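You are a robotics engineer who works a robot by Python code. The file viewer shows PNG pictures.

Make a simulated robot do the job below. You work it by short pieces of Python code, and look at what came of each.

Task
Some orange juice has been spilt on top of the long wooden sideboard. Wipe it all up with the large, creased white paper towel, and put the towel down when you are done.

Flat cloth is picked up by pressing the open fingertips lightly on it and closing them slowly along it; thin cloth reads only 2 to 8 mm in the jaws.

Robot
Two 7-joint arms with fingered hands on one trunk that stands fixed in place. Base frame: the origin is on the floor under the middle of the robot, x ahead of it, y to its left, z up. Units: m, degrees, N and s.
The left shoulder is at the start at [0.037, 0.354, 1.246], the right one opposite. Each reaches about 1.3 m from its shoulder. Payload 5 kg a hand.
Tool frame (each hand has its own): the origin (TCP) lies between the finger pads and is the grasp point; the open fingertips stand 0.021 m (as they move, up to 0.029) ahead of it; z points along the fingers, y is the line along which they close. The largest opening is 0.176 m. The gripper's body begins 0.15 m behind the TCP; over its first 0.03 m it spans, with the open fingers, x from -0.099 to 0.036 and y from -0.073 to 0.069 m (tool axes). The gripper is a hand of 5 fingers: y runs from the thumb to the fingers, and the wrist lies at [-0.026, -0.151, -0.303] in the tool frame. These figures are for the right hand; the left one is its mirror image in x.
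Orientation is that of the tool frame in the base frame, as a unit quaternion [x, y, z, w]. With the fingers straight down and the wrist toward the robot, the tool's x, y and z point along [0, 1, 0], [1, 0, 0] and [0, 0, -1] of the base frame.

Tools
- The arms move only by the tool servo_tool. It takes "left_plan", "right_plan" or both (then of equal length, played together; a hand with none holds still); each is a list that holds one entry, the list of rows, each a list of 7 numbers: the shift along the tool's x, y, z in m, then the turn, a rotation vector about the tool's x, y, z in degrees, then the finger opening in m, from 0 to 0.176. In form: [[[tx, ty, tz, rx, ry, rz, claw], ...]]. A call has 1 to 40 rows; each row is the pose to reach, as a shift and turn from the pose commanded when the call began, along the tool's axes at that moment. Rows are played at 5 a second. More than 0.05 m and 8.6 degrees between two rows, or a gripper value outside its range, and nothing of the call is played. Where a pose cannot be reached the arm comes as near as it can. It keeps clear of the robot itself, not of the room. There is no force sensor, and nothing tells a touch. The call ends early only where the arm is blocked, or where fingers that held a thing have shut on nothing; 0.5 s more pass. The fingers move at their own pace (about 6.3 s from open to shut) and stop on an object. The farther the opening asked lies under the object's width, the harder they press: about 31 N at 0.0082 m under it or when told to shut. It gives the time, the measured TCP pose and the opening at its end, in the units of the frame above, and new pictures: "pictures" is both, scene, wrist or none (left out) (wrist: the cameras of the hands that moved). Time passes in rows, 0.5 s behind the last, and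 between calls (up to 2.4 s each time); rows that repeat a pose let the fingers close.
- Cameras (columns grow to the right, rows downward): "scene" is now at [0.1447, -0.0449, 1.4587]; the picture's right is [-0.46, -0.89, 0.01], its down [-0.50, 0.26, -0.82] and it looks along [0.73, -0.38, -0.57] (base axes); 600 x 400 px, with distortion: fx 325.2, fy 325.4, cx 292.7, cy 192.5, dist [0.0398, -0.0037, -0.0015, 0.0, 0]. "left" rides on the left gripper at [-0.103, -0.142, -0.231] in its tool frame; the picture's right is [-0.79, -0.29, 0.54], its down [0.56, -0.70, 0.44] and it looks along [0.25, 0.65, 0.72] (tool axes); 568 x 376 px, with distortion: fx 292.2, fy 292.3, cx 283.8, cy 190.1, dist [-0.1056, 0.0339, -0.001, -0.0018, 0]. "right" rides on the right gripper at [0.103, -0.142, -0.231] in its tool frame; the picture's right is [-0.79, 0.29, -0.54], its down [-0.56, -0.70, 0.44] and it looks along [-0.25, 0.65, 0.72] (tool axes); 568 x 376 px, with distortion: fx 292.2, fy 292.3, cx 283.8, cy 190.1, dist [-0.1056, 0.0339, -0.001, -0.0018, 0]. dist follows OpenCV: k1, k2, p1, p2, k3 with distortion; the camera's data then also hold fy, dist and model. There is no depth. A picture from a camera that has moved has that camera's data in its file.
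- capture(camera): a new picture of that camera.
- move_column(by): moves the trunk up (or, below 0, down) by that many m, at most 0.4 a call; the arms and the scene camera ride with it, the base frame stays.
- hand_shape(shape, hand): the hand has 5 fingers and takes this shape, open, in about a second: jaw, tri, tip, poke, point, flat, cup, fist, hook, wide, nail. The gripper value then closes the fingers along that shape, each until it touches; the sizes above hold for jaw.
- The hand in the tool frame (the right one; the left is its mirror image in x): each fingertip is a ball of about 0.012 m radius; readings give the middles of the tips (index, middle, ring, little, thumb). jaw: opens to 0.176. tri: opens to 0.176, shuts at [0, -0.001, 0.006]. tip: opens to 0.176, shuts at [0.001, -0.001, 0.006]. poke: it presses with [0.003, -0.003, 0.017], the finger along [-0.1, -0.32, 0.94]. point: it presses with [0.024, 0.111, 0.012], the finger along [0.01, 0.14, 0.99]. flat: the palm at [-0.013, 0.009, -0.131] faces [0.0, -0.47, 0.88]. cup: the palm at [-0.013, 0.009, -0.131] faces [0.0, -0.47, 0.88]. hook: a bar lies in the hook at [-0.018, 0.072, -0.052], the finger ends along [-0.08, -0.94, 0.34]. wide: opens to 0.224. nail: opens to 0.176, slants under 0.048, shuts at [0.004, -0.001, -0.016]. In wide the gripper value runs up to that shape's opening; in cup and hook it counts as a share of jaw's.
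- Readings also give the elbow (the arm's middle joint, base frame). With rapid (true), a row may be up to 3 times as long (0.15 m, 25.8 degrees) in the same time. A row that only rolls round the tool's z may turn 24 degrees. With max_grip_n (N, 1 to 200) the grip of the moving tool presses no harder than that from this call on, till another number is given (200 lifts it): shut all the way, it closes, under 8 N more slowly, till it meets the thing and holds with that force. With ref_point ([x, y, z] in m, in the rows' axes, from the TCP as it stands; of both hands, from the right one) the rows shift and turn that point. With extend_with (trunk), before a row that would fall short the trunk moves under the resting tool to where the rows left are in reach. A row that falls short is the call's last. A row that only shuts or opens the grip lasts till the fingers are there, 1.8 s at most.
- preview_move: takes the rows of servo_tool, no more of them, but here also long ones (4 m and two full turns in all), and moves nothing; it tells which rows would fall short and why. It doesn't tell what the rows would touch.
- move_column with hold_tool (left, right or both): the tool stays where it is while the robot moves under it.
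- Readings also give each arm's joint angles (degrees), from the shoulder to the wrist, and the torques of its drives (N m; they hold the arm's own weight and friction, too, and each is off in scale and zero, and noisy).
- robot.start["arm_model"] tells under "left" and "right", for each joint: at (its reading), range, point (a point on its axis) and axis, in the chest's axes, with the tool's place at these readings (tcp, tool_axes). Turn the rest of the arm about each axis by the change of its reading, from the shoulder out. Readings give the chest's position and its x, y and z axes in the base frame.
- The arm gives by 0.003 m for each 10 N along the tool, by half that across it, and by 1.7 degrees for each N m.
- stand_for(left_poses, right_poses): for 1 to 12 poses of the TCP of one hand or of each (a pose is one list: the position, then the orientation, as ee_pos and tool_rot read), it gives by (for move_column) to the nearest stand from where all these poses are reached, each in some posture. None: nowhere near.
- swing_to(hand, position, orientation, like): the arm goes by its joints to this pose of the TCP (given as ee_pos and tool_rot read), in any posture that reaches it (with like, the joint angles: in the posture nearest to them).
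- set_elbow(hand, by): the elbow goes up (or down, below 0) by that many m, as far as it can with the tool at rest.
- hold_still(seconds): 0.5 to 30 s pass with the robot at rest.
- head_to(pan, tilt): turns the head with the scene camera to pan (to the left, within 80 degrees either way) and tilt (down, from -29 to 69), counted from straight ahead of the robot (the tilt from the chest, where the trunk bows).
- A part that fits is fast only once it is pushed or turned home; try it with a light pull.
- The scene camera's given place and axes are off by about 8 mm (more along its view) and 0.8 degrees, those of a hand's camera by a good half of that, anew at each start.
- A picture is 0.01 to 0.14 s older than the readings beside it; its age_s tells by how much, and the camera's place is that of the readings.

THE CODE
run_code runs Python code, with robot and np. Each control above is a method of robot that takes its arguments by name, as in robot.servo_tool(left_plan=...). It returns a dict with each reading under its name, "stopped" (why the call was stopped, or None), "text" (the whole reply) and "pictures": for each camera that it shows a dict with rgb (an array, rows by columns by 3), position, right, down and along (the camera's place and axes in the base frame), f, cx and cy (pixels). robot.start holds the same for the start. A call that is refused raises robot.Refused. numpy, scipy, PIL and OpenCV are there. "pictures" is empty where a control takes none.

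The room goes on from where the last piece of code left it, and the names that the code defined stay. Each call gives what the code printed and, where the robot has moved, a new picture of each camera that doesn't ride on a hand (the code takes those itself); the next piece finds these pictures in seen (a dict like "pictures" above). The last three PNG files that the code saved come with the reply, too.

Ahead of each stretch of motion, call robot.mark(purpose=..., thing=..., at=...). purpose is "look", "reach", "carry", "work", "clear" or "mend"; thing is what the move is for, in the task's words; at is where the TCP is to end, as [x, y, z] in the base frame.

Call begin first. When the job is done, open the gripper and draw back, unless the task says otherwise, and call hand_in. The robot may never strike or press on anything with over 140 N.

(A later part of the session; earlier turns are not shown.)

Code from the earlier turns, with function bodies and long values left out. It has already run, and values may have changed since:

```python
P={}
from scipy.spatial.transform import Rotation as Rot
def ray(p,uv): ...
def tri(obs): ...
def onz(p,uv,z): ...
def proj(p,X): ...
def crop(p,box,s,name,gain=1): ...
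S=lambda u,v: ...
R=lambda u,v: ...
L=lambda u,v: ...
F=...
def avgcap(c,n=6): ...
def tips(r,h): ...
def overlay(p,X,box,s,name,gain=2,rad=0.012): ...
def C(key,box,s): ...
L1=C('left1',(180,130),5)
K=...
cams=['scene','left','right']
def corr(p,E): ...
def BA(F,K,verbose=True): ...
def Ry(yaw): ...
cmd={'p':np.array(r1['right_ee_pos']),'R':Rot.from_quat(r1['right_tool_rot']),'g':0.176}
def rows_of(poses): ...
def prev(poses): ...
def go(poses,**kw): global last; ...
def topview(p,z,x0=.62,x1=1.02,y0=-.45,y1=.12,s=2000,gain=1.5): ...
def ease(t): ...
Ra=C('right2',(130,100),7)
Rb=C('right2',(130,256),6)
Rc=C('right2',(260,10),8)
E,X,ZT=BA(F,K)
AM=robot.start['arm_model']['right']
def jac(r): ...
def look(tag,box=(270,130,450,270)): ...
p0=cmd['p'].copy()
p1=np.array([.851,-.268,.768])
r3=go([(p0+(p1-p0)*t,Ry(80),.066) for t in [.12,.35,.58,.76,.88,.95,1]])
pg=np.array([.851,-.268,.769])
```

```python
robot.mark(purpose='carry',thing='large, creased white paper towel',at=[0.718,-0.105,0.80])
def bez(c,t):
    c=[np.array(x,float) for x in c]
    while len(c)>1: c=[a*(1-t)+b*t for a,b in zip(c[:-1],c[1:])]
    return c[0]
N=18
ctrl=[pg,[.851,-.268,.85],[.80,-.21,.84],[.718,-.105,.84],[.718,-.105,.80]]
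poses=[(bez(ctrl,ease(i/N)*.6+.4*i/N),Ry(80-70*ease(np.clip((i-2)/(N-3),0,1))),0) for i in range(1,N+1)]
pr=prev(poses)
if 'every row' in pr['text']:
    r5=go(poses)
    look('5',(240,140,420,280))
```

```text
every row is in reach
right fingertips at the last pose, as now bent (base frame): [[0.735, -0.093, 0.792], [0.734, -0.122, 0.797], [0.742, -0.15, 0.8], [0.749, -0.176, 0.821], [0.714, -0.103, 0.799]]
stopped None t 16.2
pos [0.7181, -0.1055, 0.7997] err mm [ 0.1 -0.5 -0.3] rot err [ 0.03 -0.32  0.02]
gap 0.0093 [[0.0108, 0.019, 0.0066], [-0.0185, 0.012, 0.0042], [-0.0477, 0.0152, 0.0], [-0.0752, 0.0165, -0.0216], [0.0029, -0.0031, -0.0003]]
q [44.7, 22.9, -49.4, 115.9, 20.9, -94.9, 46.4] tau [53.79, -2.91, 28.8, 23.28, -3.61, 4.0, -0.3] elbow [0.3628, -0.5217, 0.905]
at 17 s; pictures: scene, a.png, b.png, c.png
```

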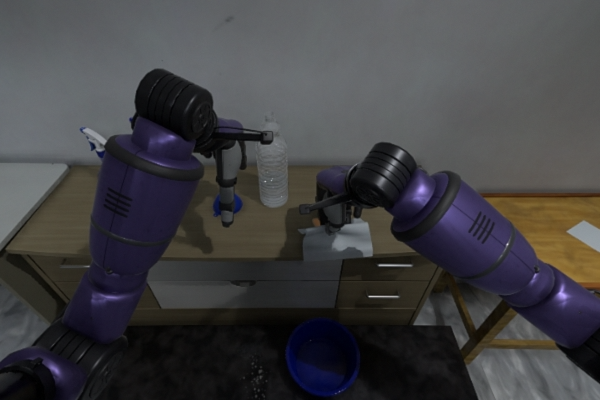

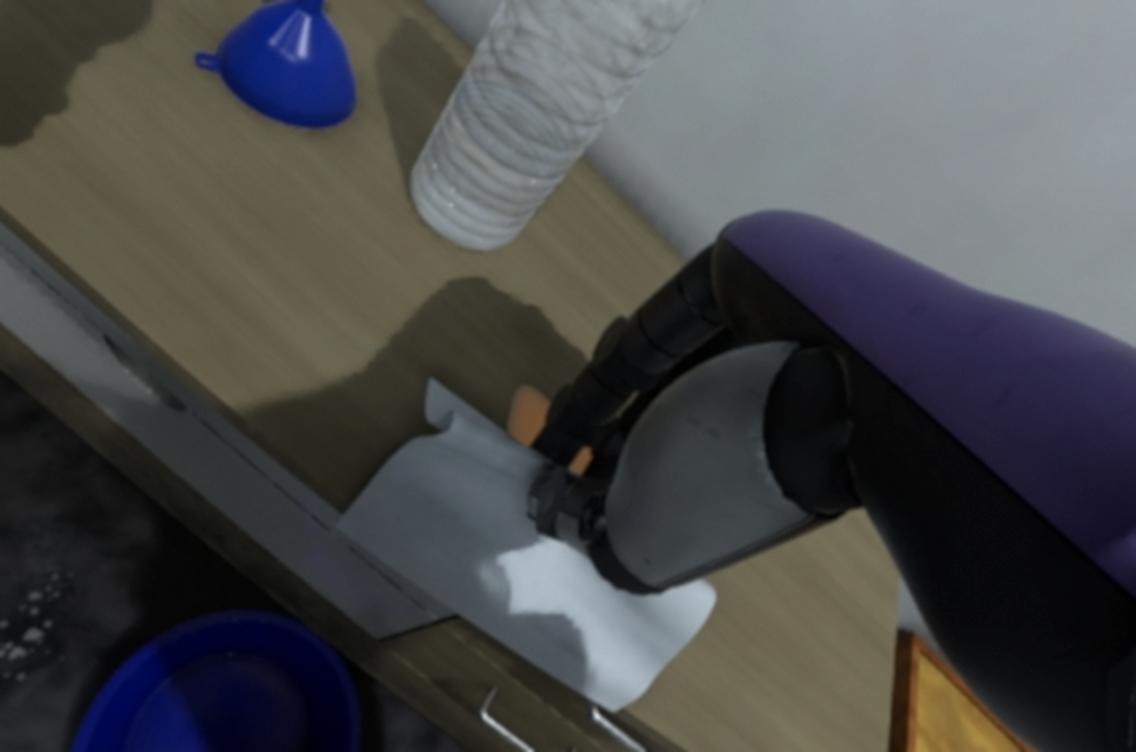

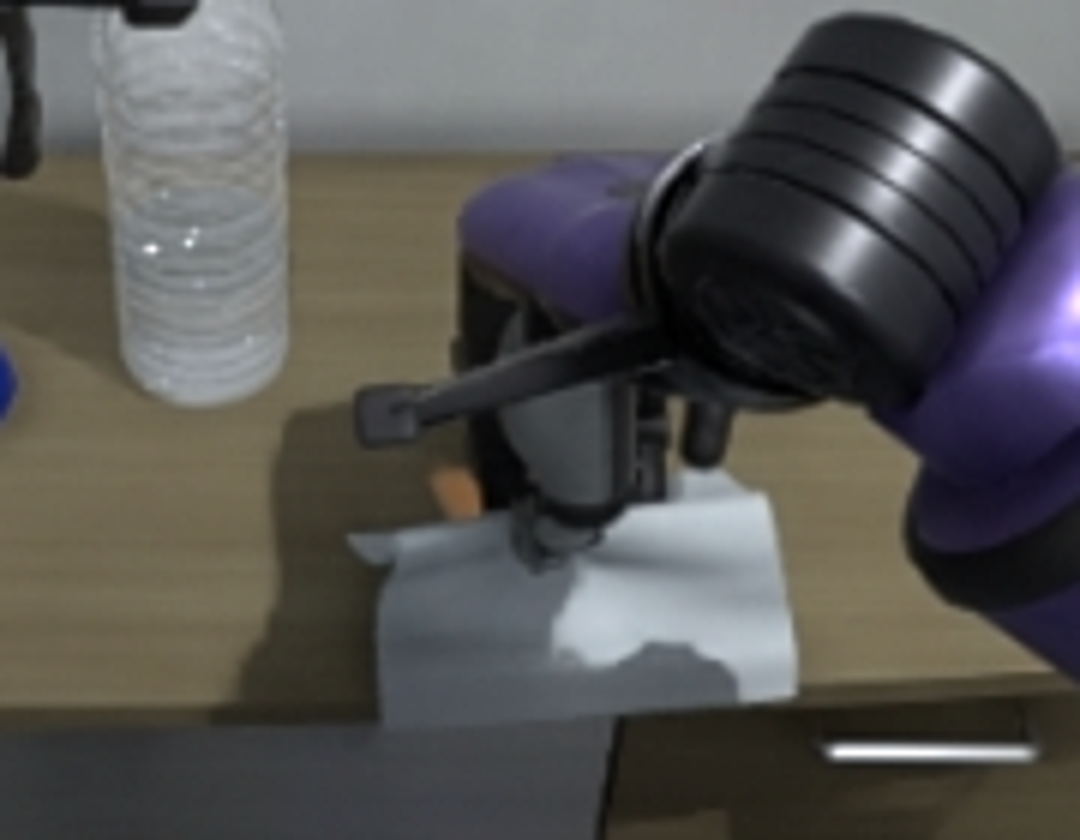

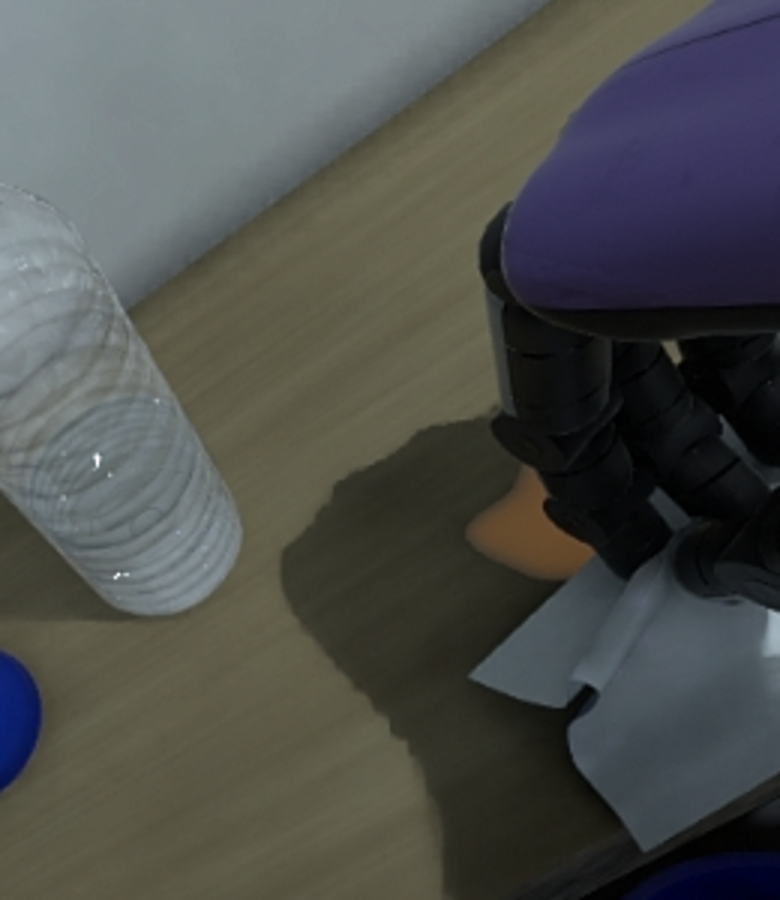

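```python
robot.mark(purpose='work',thing='spilt orange juice',at=[0.865,-0.112,0.769])
pts=[[.719,-.105,.793],[.721,-.105,.783],[.724,-.105,.775],[.728,-.105,.7705]]
pts+=[[x,-.105-.007*max(0,(x-.81)/.055),.769] for x in np.linspace(.734,.865,19)]
r6=go([(p,Ry(10),0) for p in pts])
look('6',(240,130,420,270))
```

```text
stopped None t 21.5
pos [0.8641, -0.1124, 0.7721] err mm [-0.9 -0.4  3.1] rot err [ 0.07  0.09 -0.23]
gap 0.0081 [[0.0113, 0.018, 0.0066], [-0.0194, 0.0103, 0.003], [-0.0479, 0.0124, -0.0001], [-0.0755, 0.016, -0.0211], [0.002, -0.0042, 0.0012]]
q [51.2, 18.4, -47.8, 93.3, 24.1, -82.1, 37.4] tau [60.89, -2.02, 28.12, 21.61, -3.12, 4.21, -0.45] elbow [0.4097, -0.4871, 0.9368]
at 22 s; pictures: scene, a.png, b.png, c.png
```

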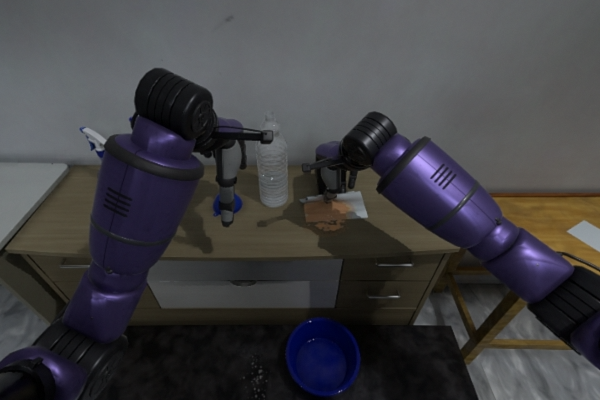

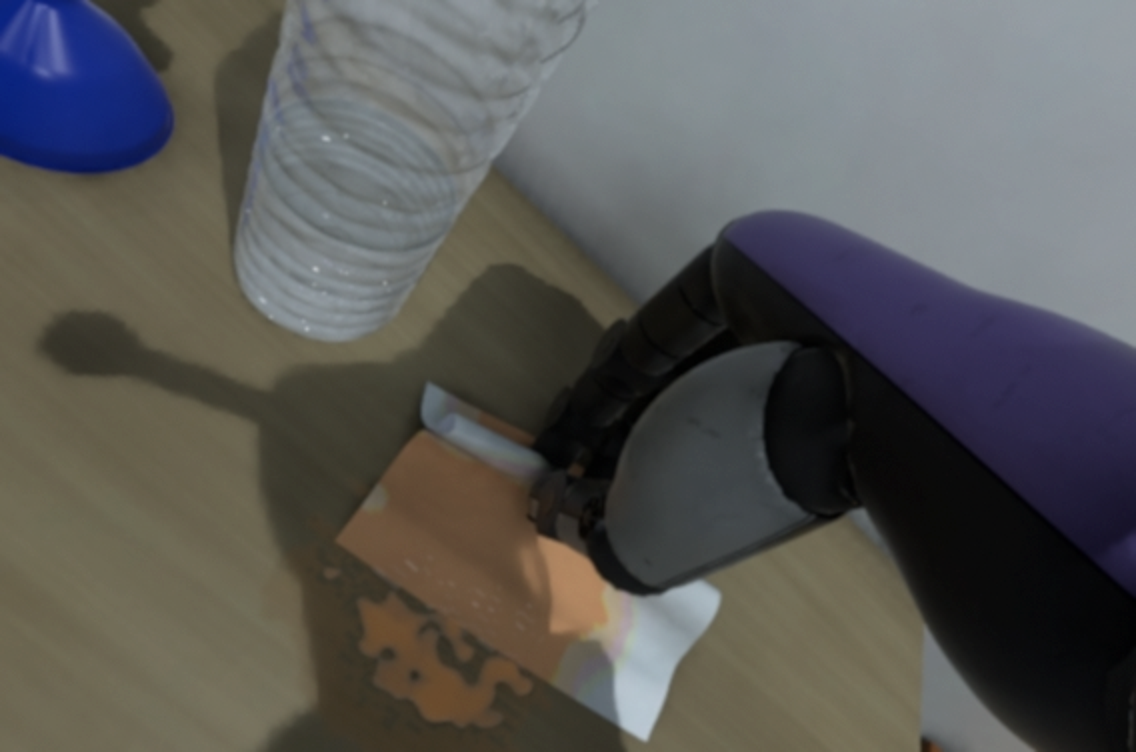

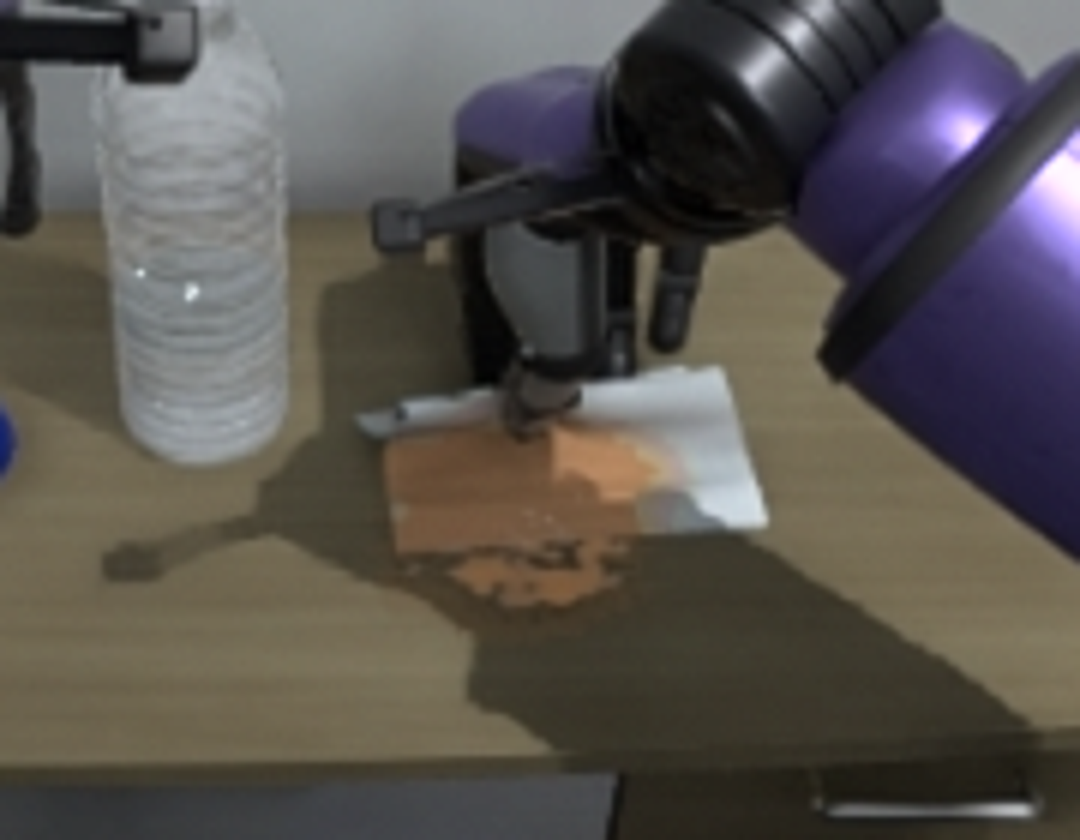

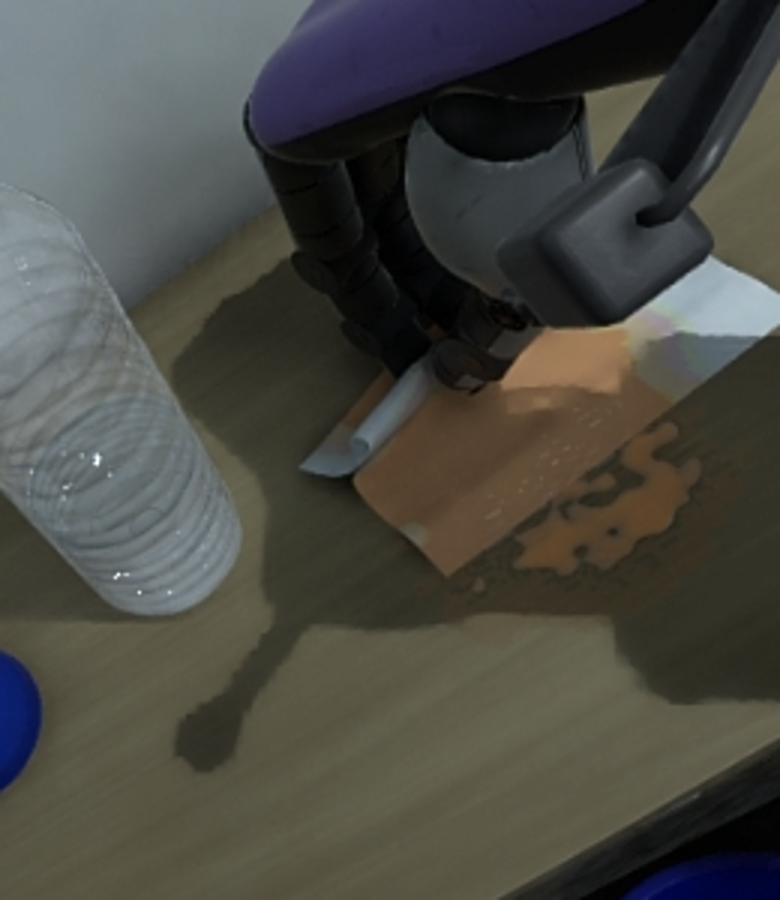

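```python
def tops(tag,gain=1.9,**kw):
    k=dict(x0=.66,x1=.96,y0=-.27,y1=.08,s=3000);k.update(kw)
    for c,n in zip(['right','scene','left'],'abc'): topview(corr(P[c+tag],E),.750,gain=gain,**k).save(n+'.png')
tops('6')
```

```text
at 22 s; pictures: a.png, b.png, c.png
```

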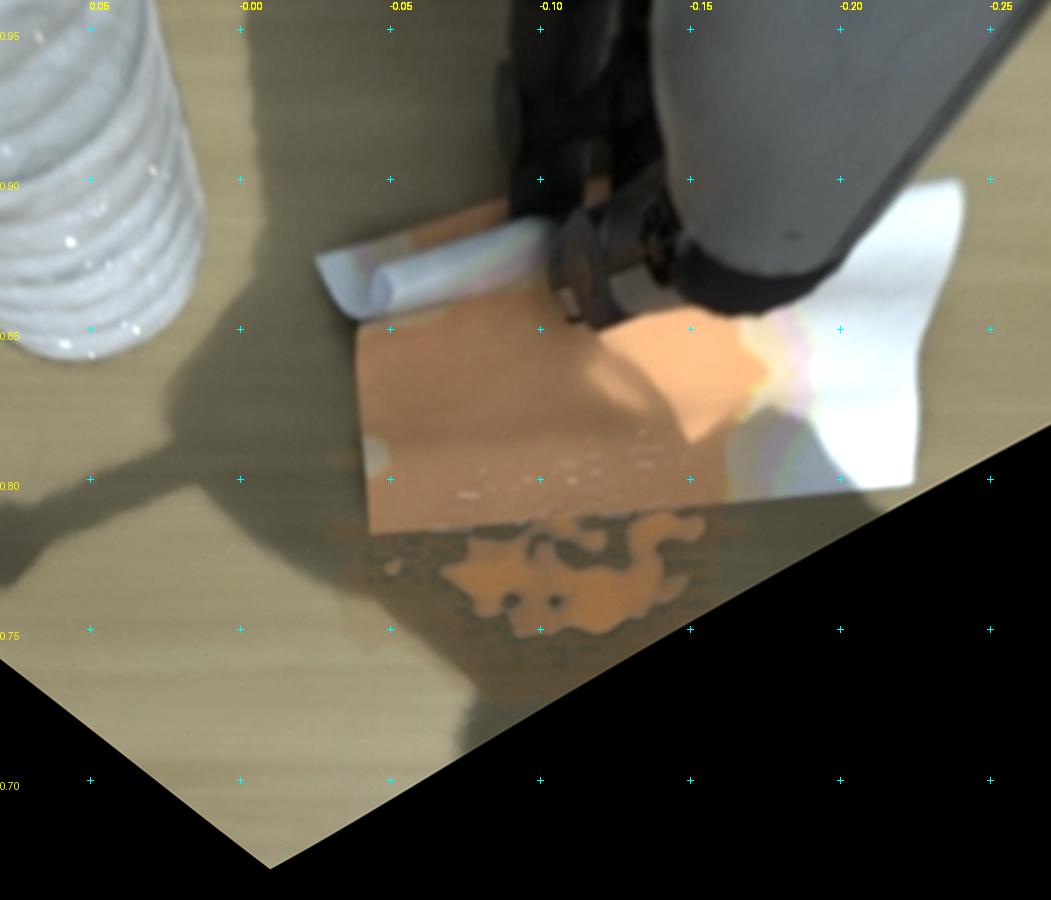

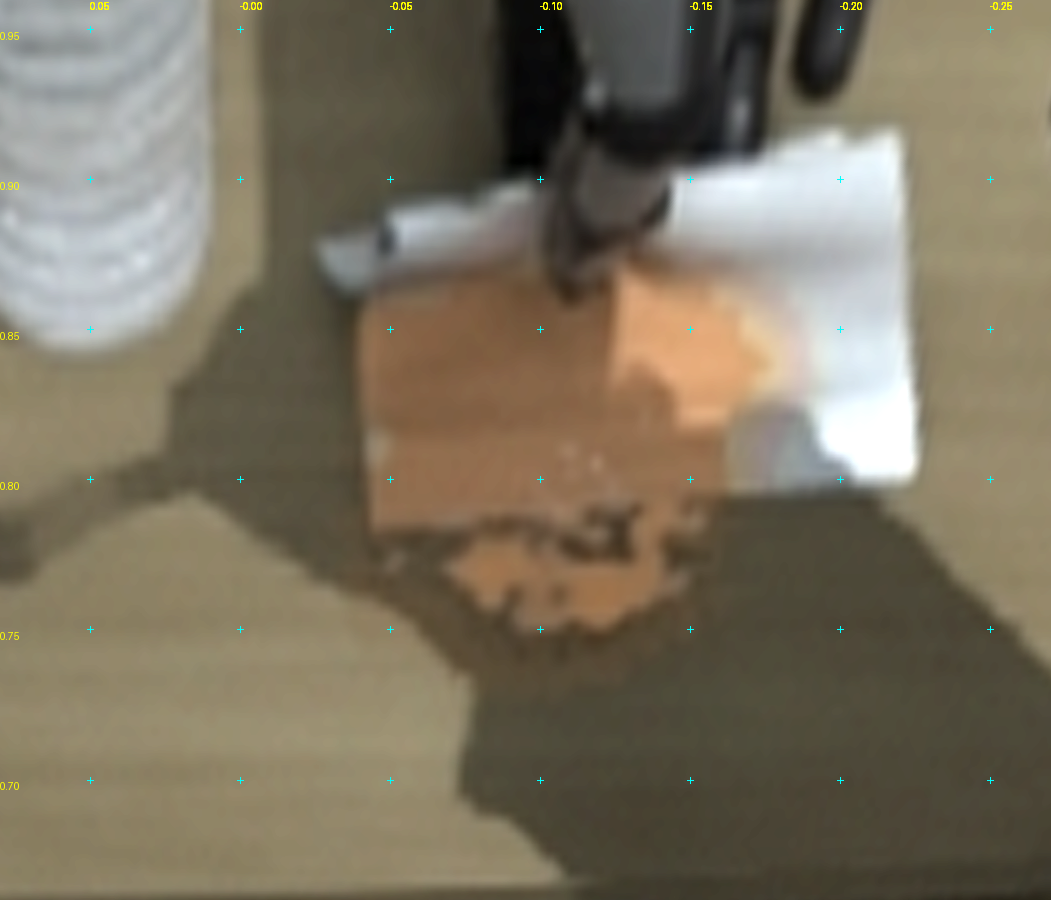

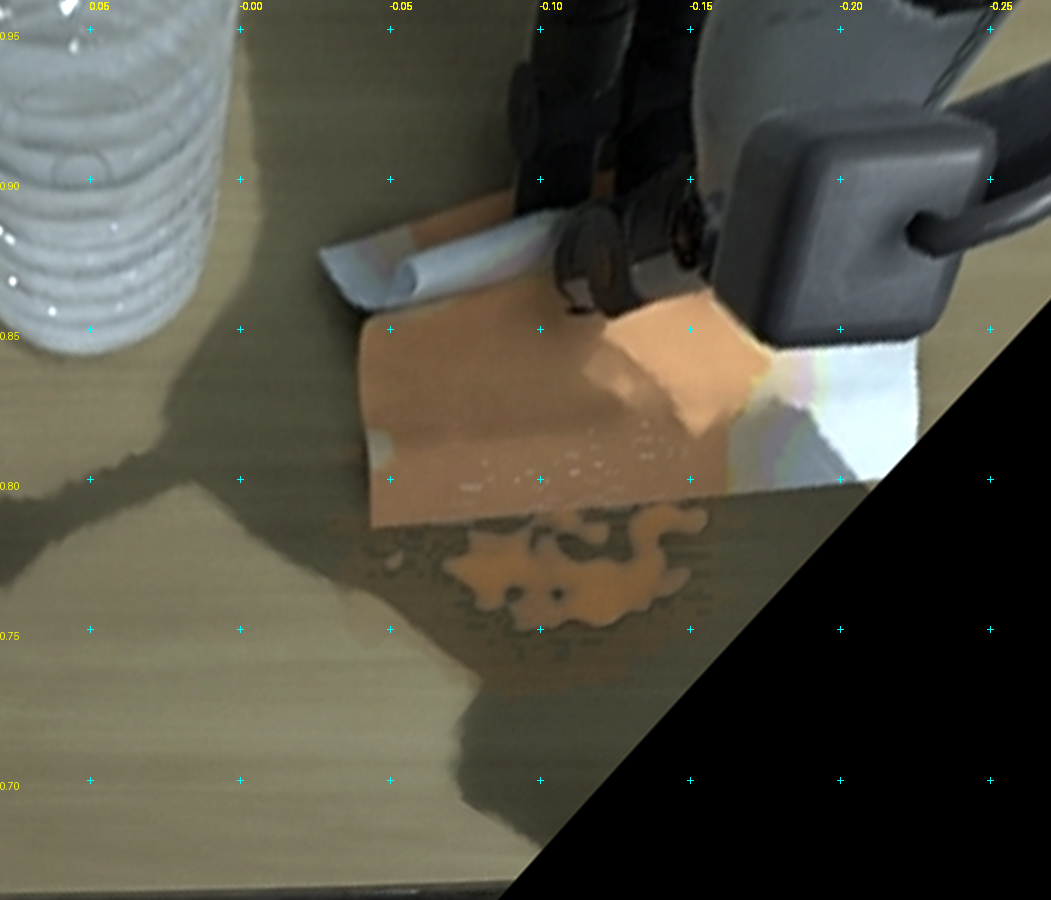

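```python
from scipy.interpolate import PchipInterpolator
def path(way,step):
    w=np.array(way,float);d=np.r_[0,np.cumsum(np.linalg.norm(np.diff(w[:,:3],axis=0),axis=1))]
    f=PchipInterpolator(d,w);n=int(np.ceil(d[-1]/step))
    return [(f(s)[:3],Ry(f(s)[3]),0) for s in np.linspace(0,d[-1],n+1)[1:]]
robot.mark(purpose='work',thing='spilt orange juice',at=[0.715,-0.085,0.769])
r7=go(path([[.865,-.112,.769,10],[.81,-.088,.769,10],[.77,-.085,.769,10],[.715,-.085,.769,10]],.0065))
look('7',(240,130,420,270))
```

```text
stopped None t 26.7
pos [0.7161, -0.0863, 0.7716] err mm [ 1.1 -1.3  2.6] rot err [-0.65 -0.06  0.02]
gap 0.0081 [[0.0113, 0.018, 0.0066], [-0.0194, 0.0103, 0.003], [-0.0479, 0.0124, -0.0001], [-0.0755, 0.016, -0.0211], [0.002, -0.0042, 0.0012]]
q [43.0, 21.6, -51.2, 114.3, 17.6, -92.6, 47.3] tau [46.83, -3.6, 24.01, 22.49, -1.92, 3.02, -0.2] elbow [0.3554, -0.511, 0.8913]
at 27 s; pictures: scene, a.png, b.png, c.png
```

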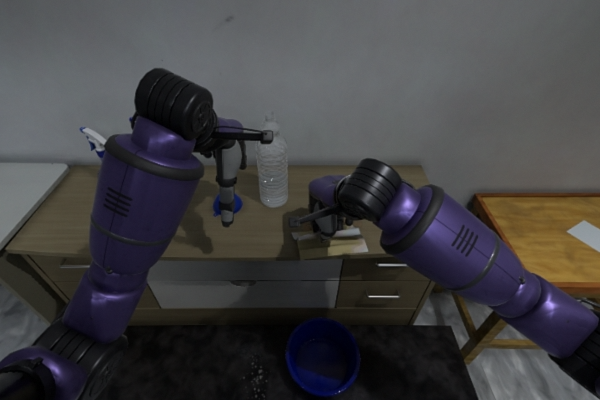

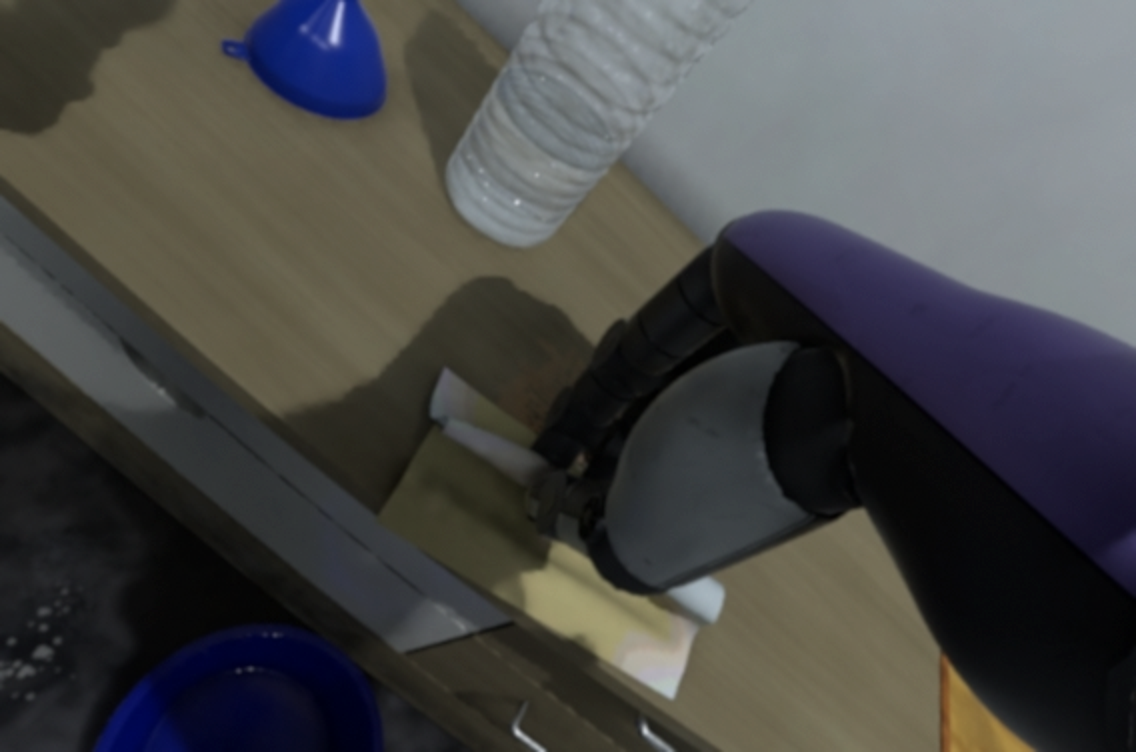

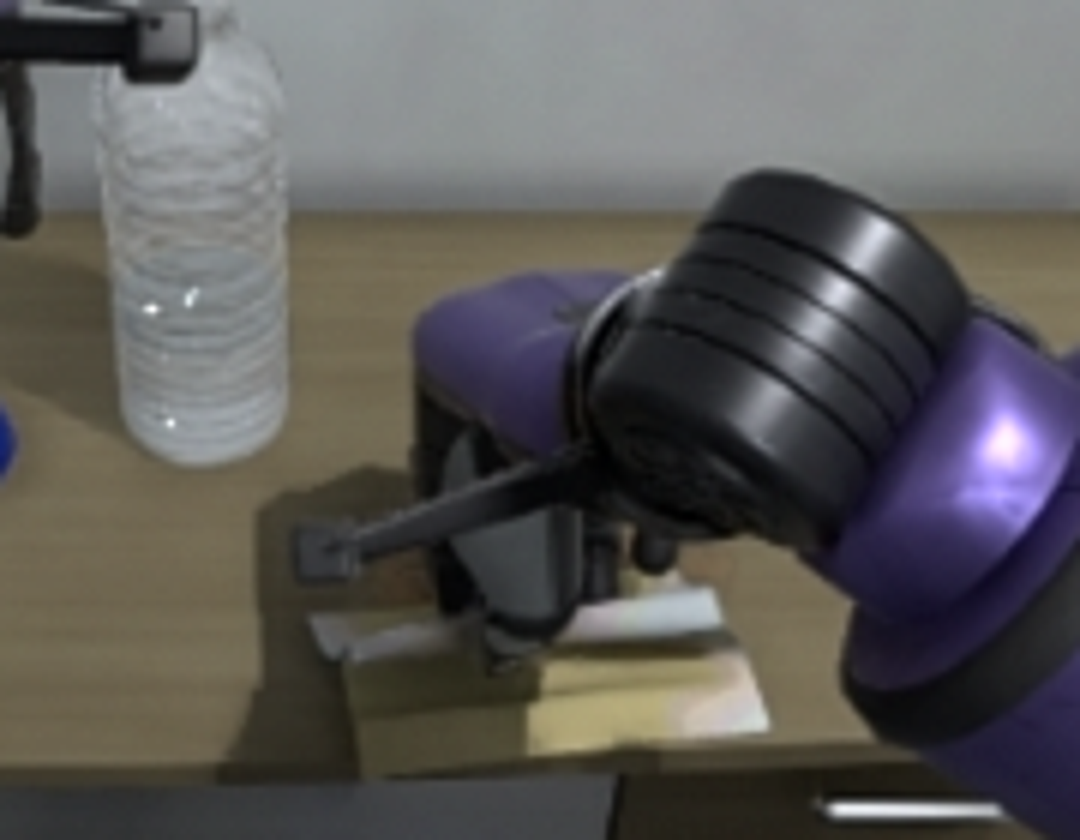

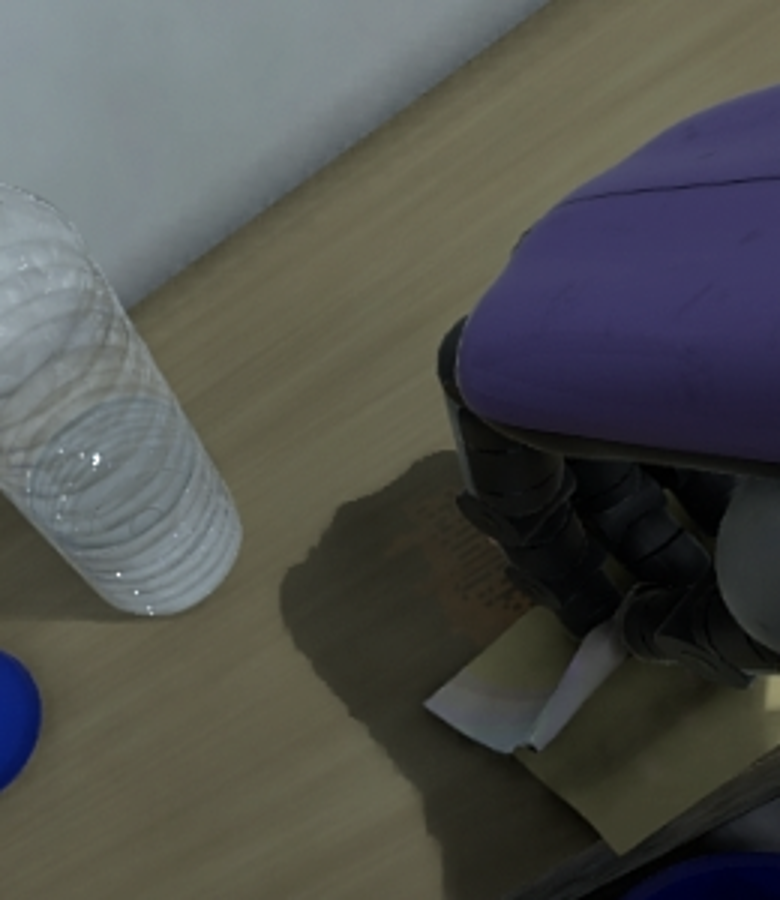

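```python
robot.mark(purpose='work',thing='spilt orange juice',at=[0.91,-0.115,0.769])
r8=go(path([[.715,-.085,.769,10],[.76,-.085,.769,10],[.81,-.09,.769,10],[.86,-.105,.769,10],[.91,-.115,.769,10]],.0065))
look('8',(240,130,420,270));tops('8')
```

```text
stopped None t 33.3
pos [0.9093, -0.1143, 0.7704] err mm [-0.7  0.7  1.4] rot err [ 0.18 -0.15 -0.39]
gap 0.0081 [[0.0113, 0.018, 0.0066], [-0.0194, 0.0103, 0.003], [-0.0479, 0.0124, -0.0001], [-0.0755, 0.016, -0.0211], [0.002, -0.0042, 0.0012]]
q [54.2, 16.5, -47.7, 85.6, 25.4, -78.6, 34.6] tau [64.35, -2.29, 27.57, 24.11, -2.59, 4.49, -0.42] elbow [0.426, -0.47, 0.9562]
at 33 s; pictures: scene, a.png, b.png, c.png
```

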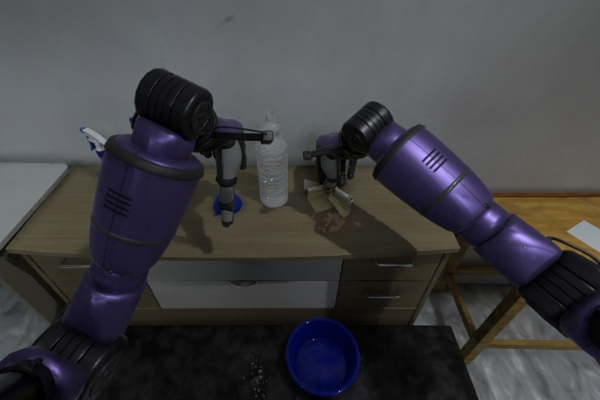

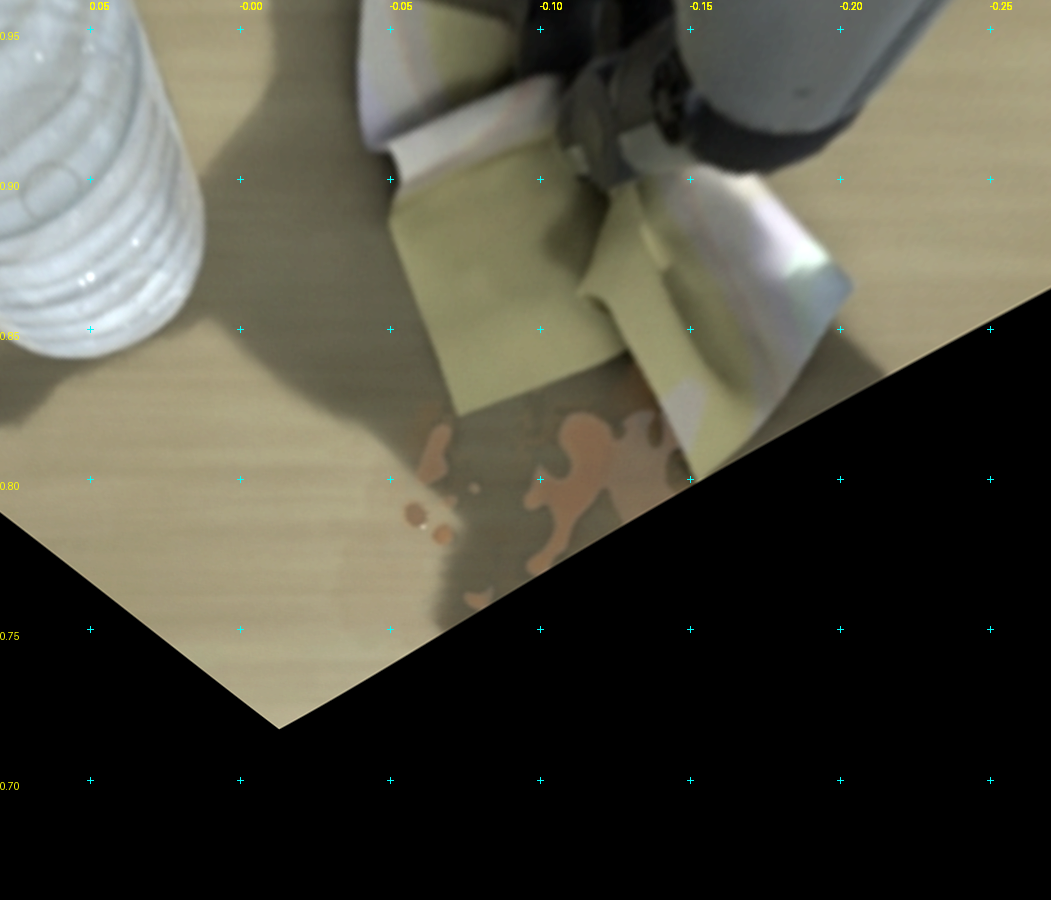

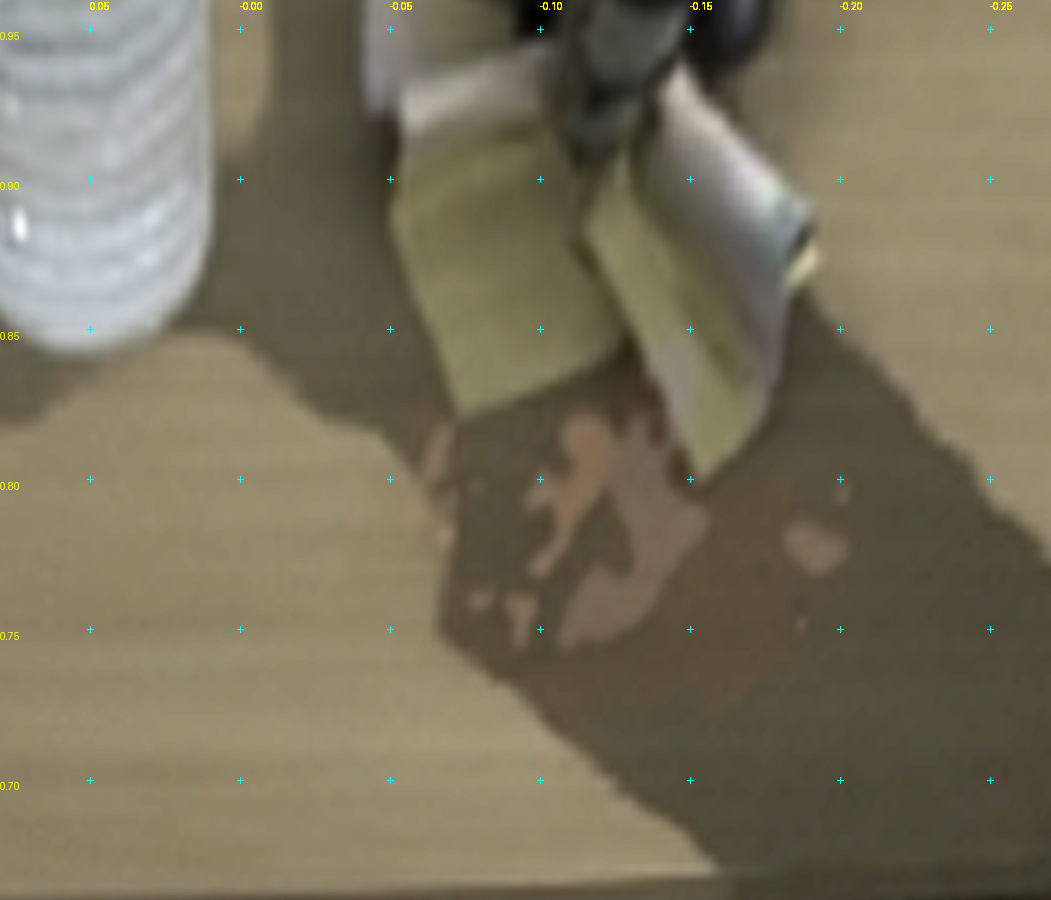

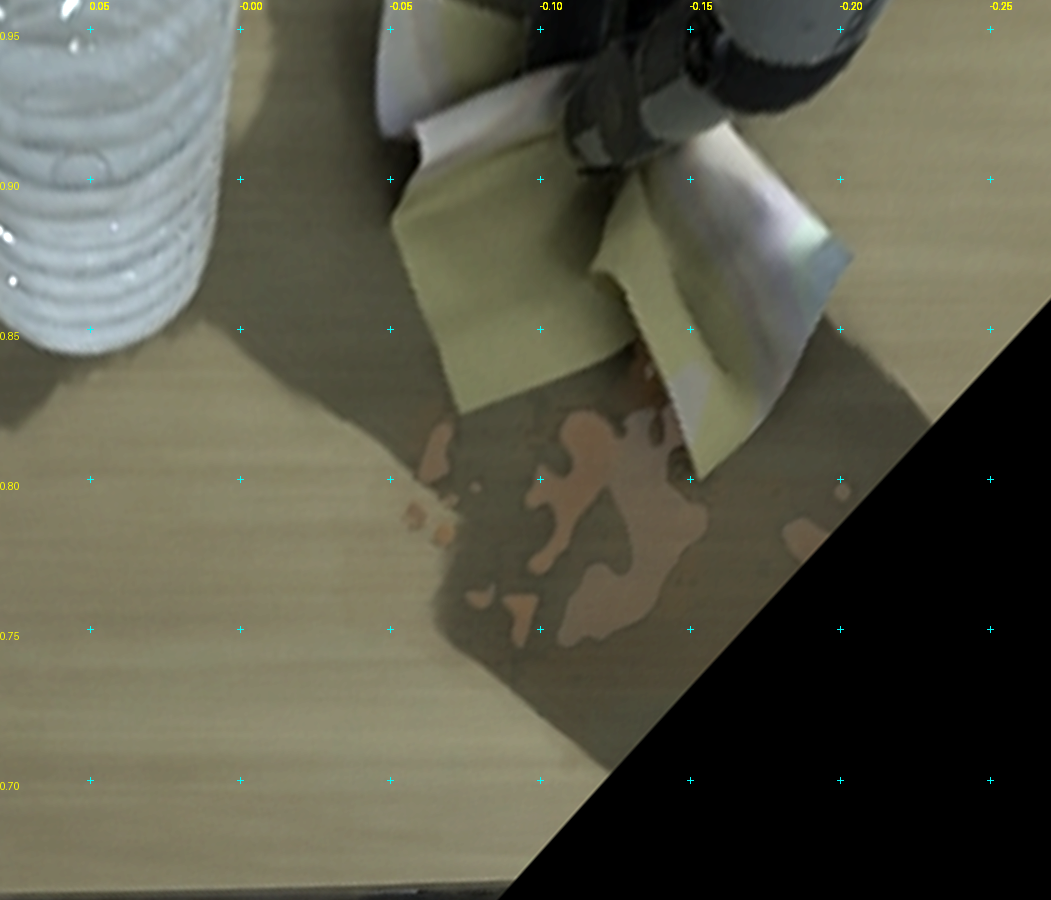

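```python
crop(P['right8'],(100,130,400,376),4,'a.png',1.8)
crop(P['scene8'],(280,150,400,250),9,'b.png',1.8)
crop(P['left8'],(388,50,568,230),6,'c.png',1.9)
```

```text
at 33 s; pictures: a.png, b.png, c.png
```

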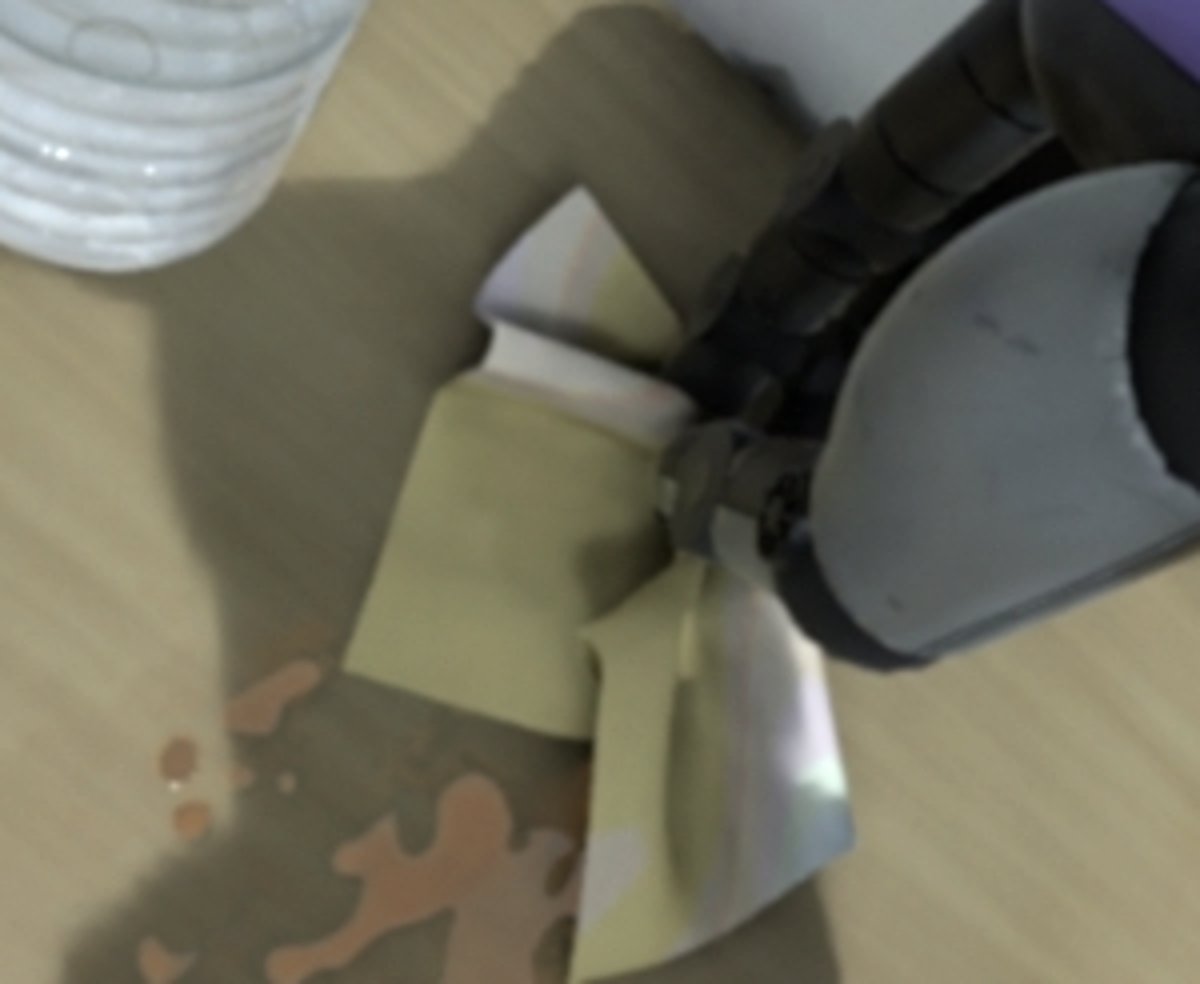

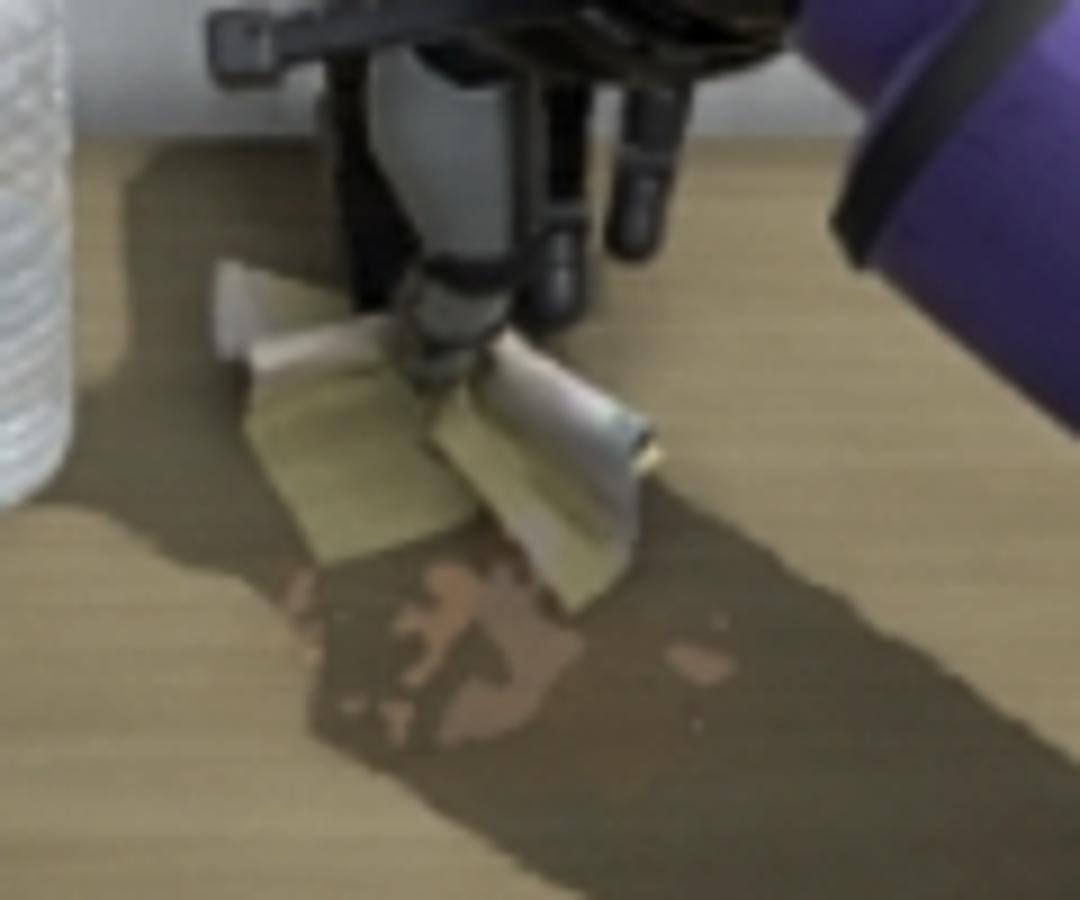

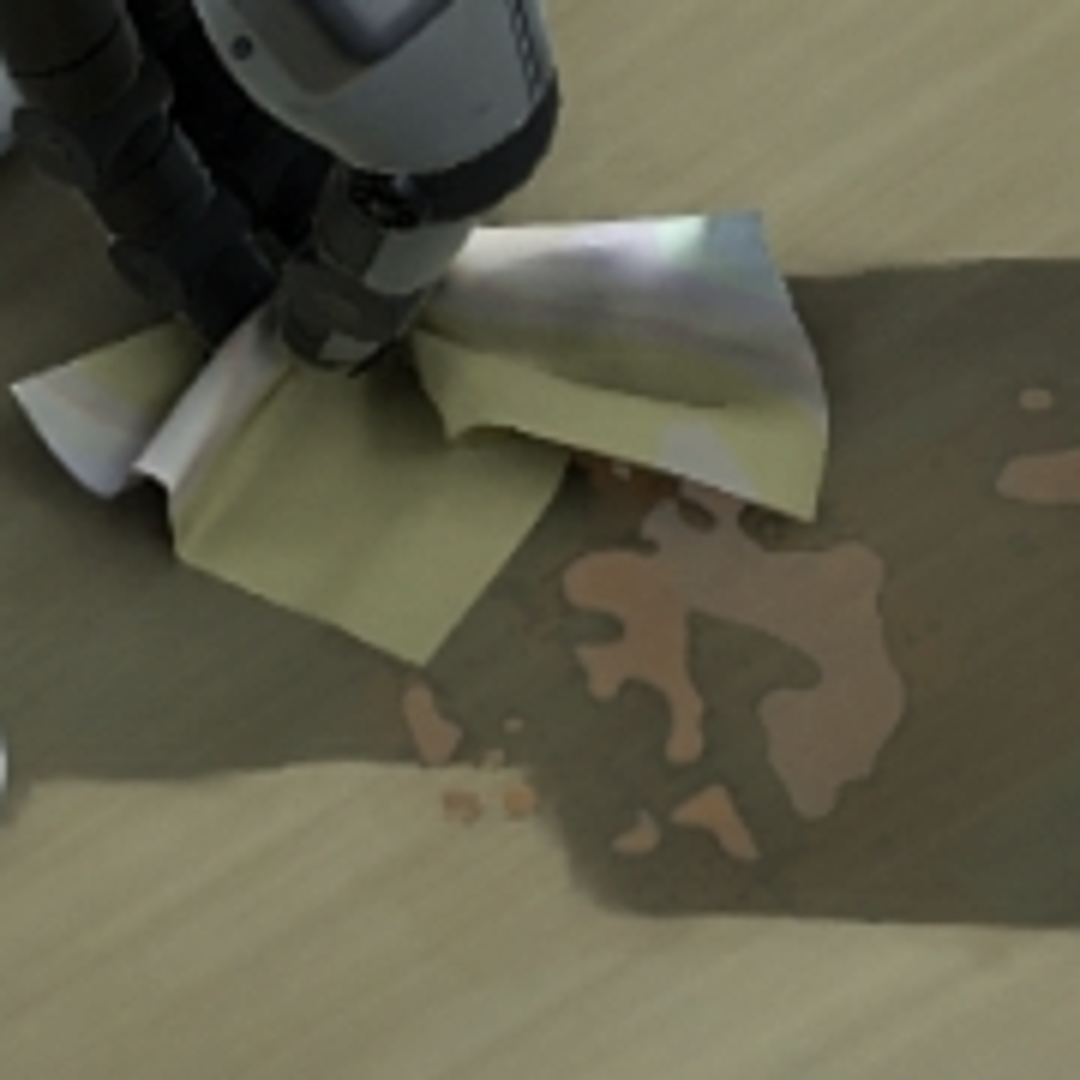

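```python
def run(poses):
    n=int(np.ceil(len(poses)/40));k=int(np.ceil(len(poses)/n))
    for i in range(0,len(poses),k):
        r=go(poses[i:i+k])
        if r['stopped']: break
    return r
robot.mark(purpose='work',thing='spilt orange juice',at=[0.90,-0.19,0.7685])
z=.7685
r9=go(path([[.91,-.115,.769,10],[.85,-.122,z,10],[.78,-.125,z,10],[.745,-.13,z,10],[.73,-.155,z,10]],.0065))
if not r9['stopped']:
    r9=go(path([[.73,-.155,z,10],[.745,-.183,z,10],[.78,-.19,z,10],[.90,-.19,z,10]],.0065))
look('9',(240,130,420,270));tops('9',y0=-.30,y1=.05)
```

```text
stopped None t 39.6
pos [0.7306, -0.1538, 0.7716] err mm [0.6 1.2 3.1] rot err [-0.66  0.1  -0.23]
gap 0.008 [[0.0113, 0.018, 0.0066], [-0.0194, 0.0103, 0.003], [-0.0479, 0.0124, -0.0001], [-0.0755, 0.016, -0.0211], [0.002, -0.0042, 0.0012]]
q [41.7, 28.1, -47.2, 115.6, 22.5, -88.8, 44.1] tau [47.15, 4.46, 28.28, 19.6, -2.98, 2.45, -0.56] elbow [0.3339, -0.5642, 0.9013]
stopped None t 45.8
pos [0.8991, -0.19, 0.772] err mm [-0.9  0.   3.5] rot err [ 0.01 -0.16 -0.39]
gap 0.0081 [[0.0113, 0.018, 0.0066], [-0.0194, 0.0103, 0.003], [-0.0479, 0.0124, -0.0001], [-0.0755, 0.016, -0.0211], [0.002, -0.0042, 0.0012]]
q [51.7, 23.1, -44.7, 90.1, 28.7, -78.0, 31.7] tau [62.64, 3.22, 29.19, 22.47, -2.53, 4.29, -0.55] elbow [0.4024, -0.5303, 0.9492]
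at 46 s; pictures: scene, a.png, b.png, c.png
```

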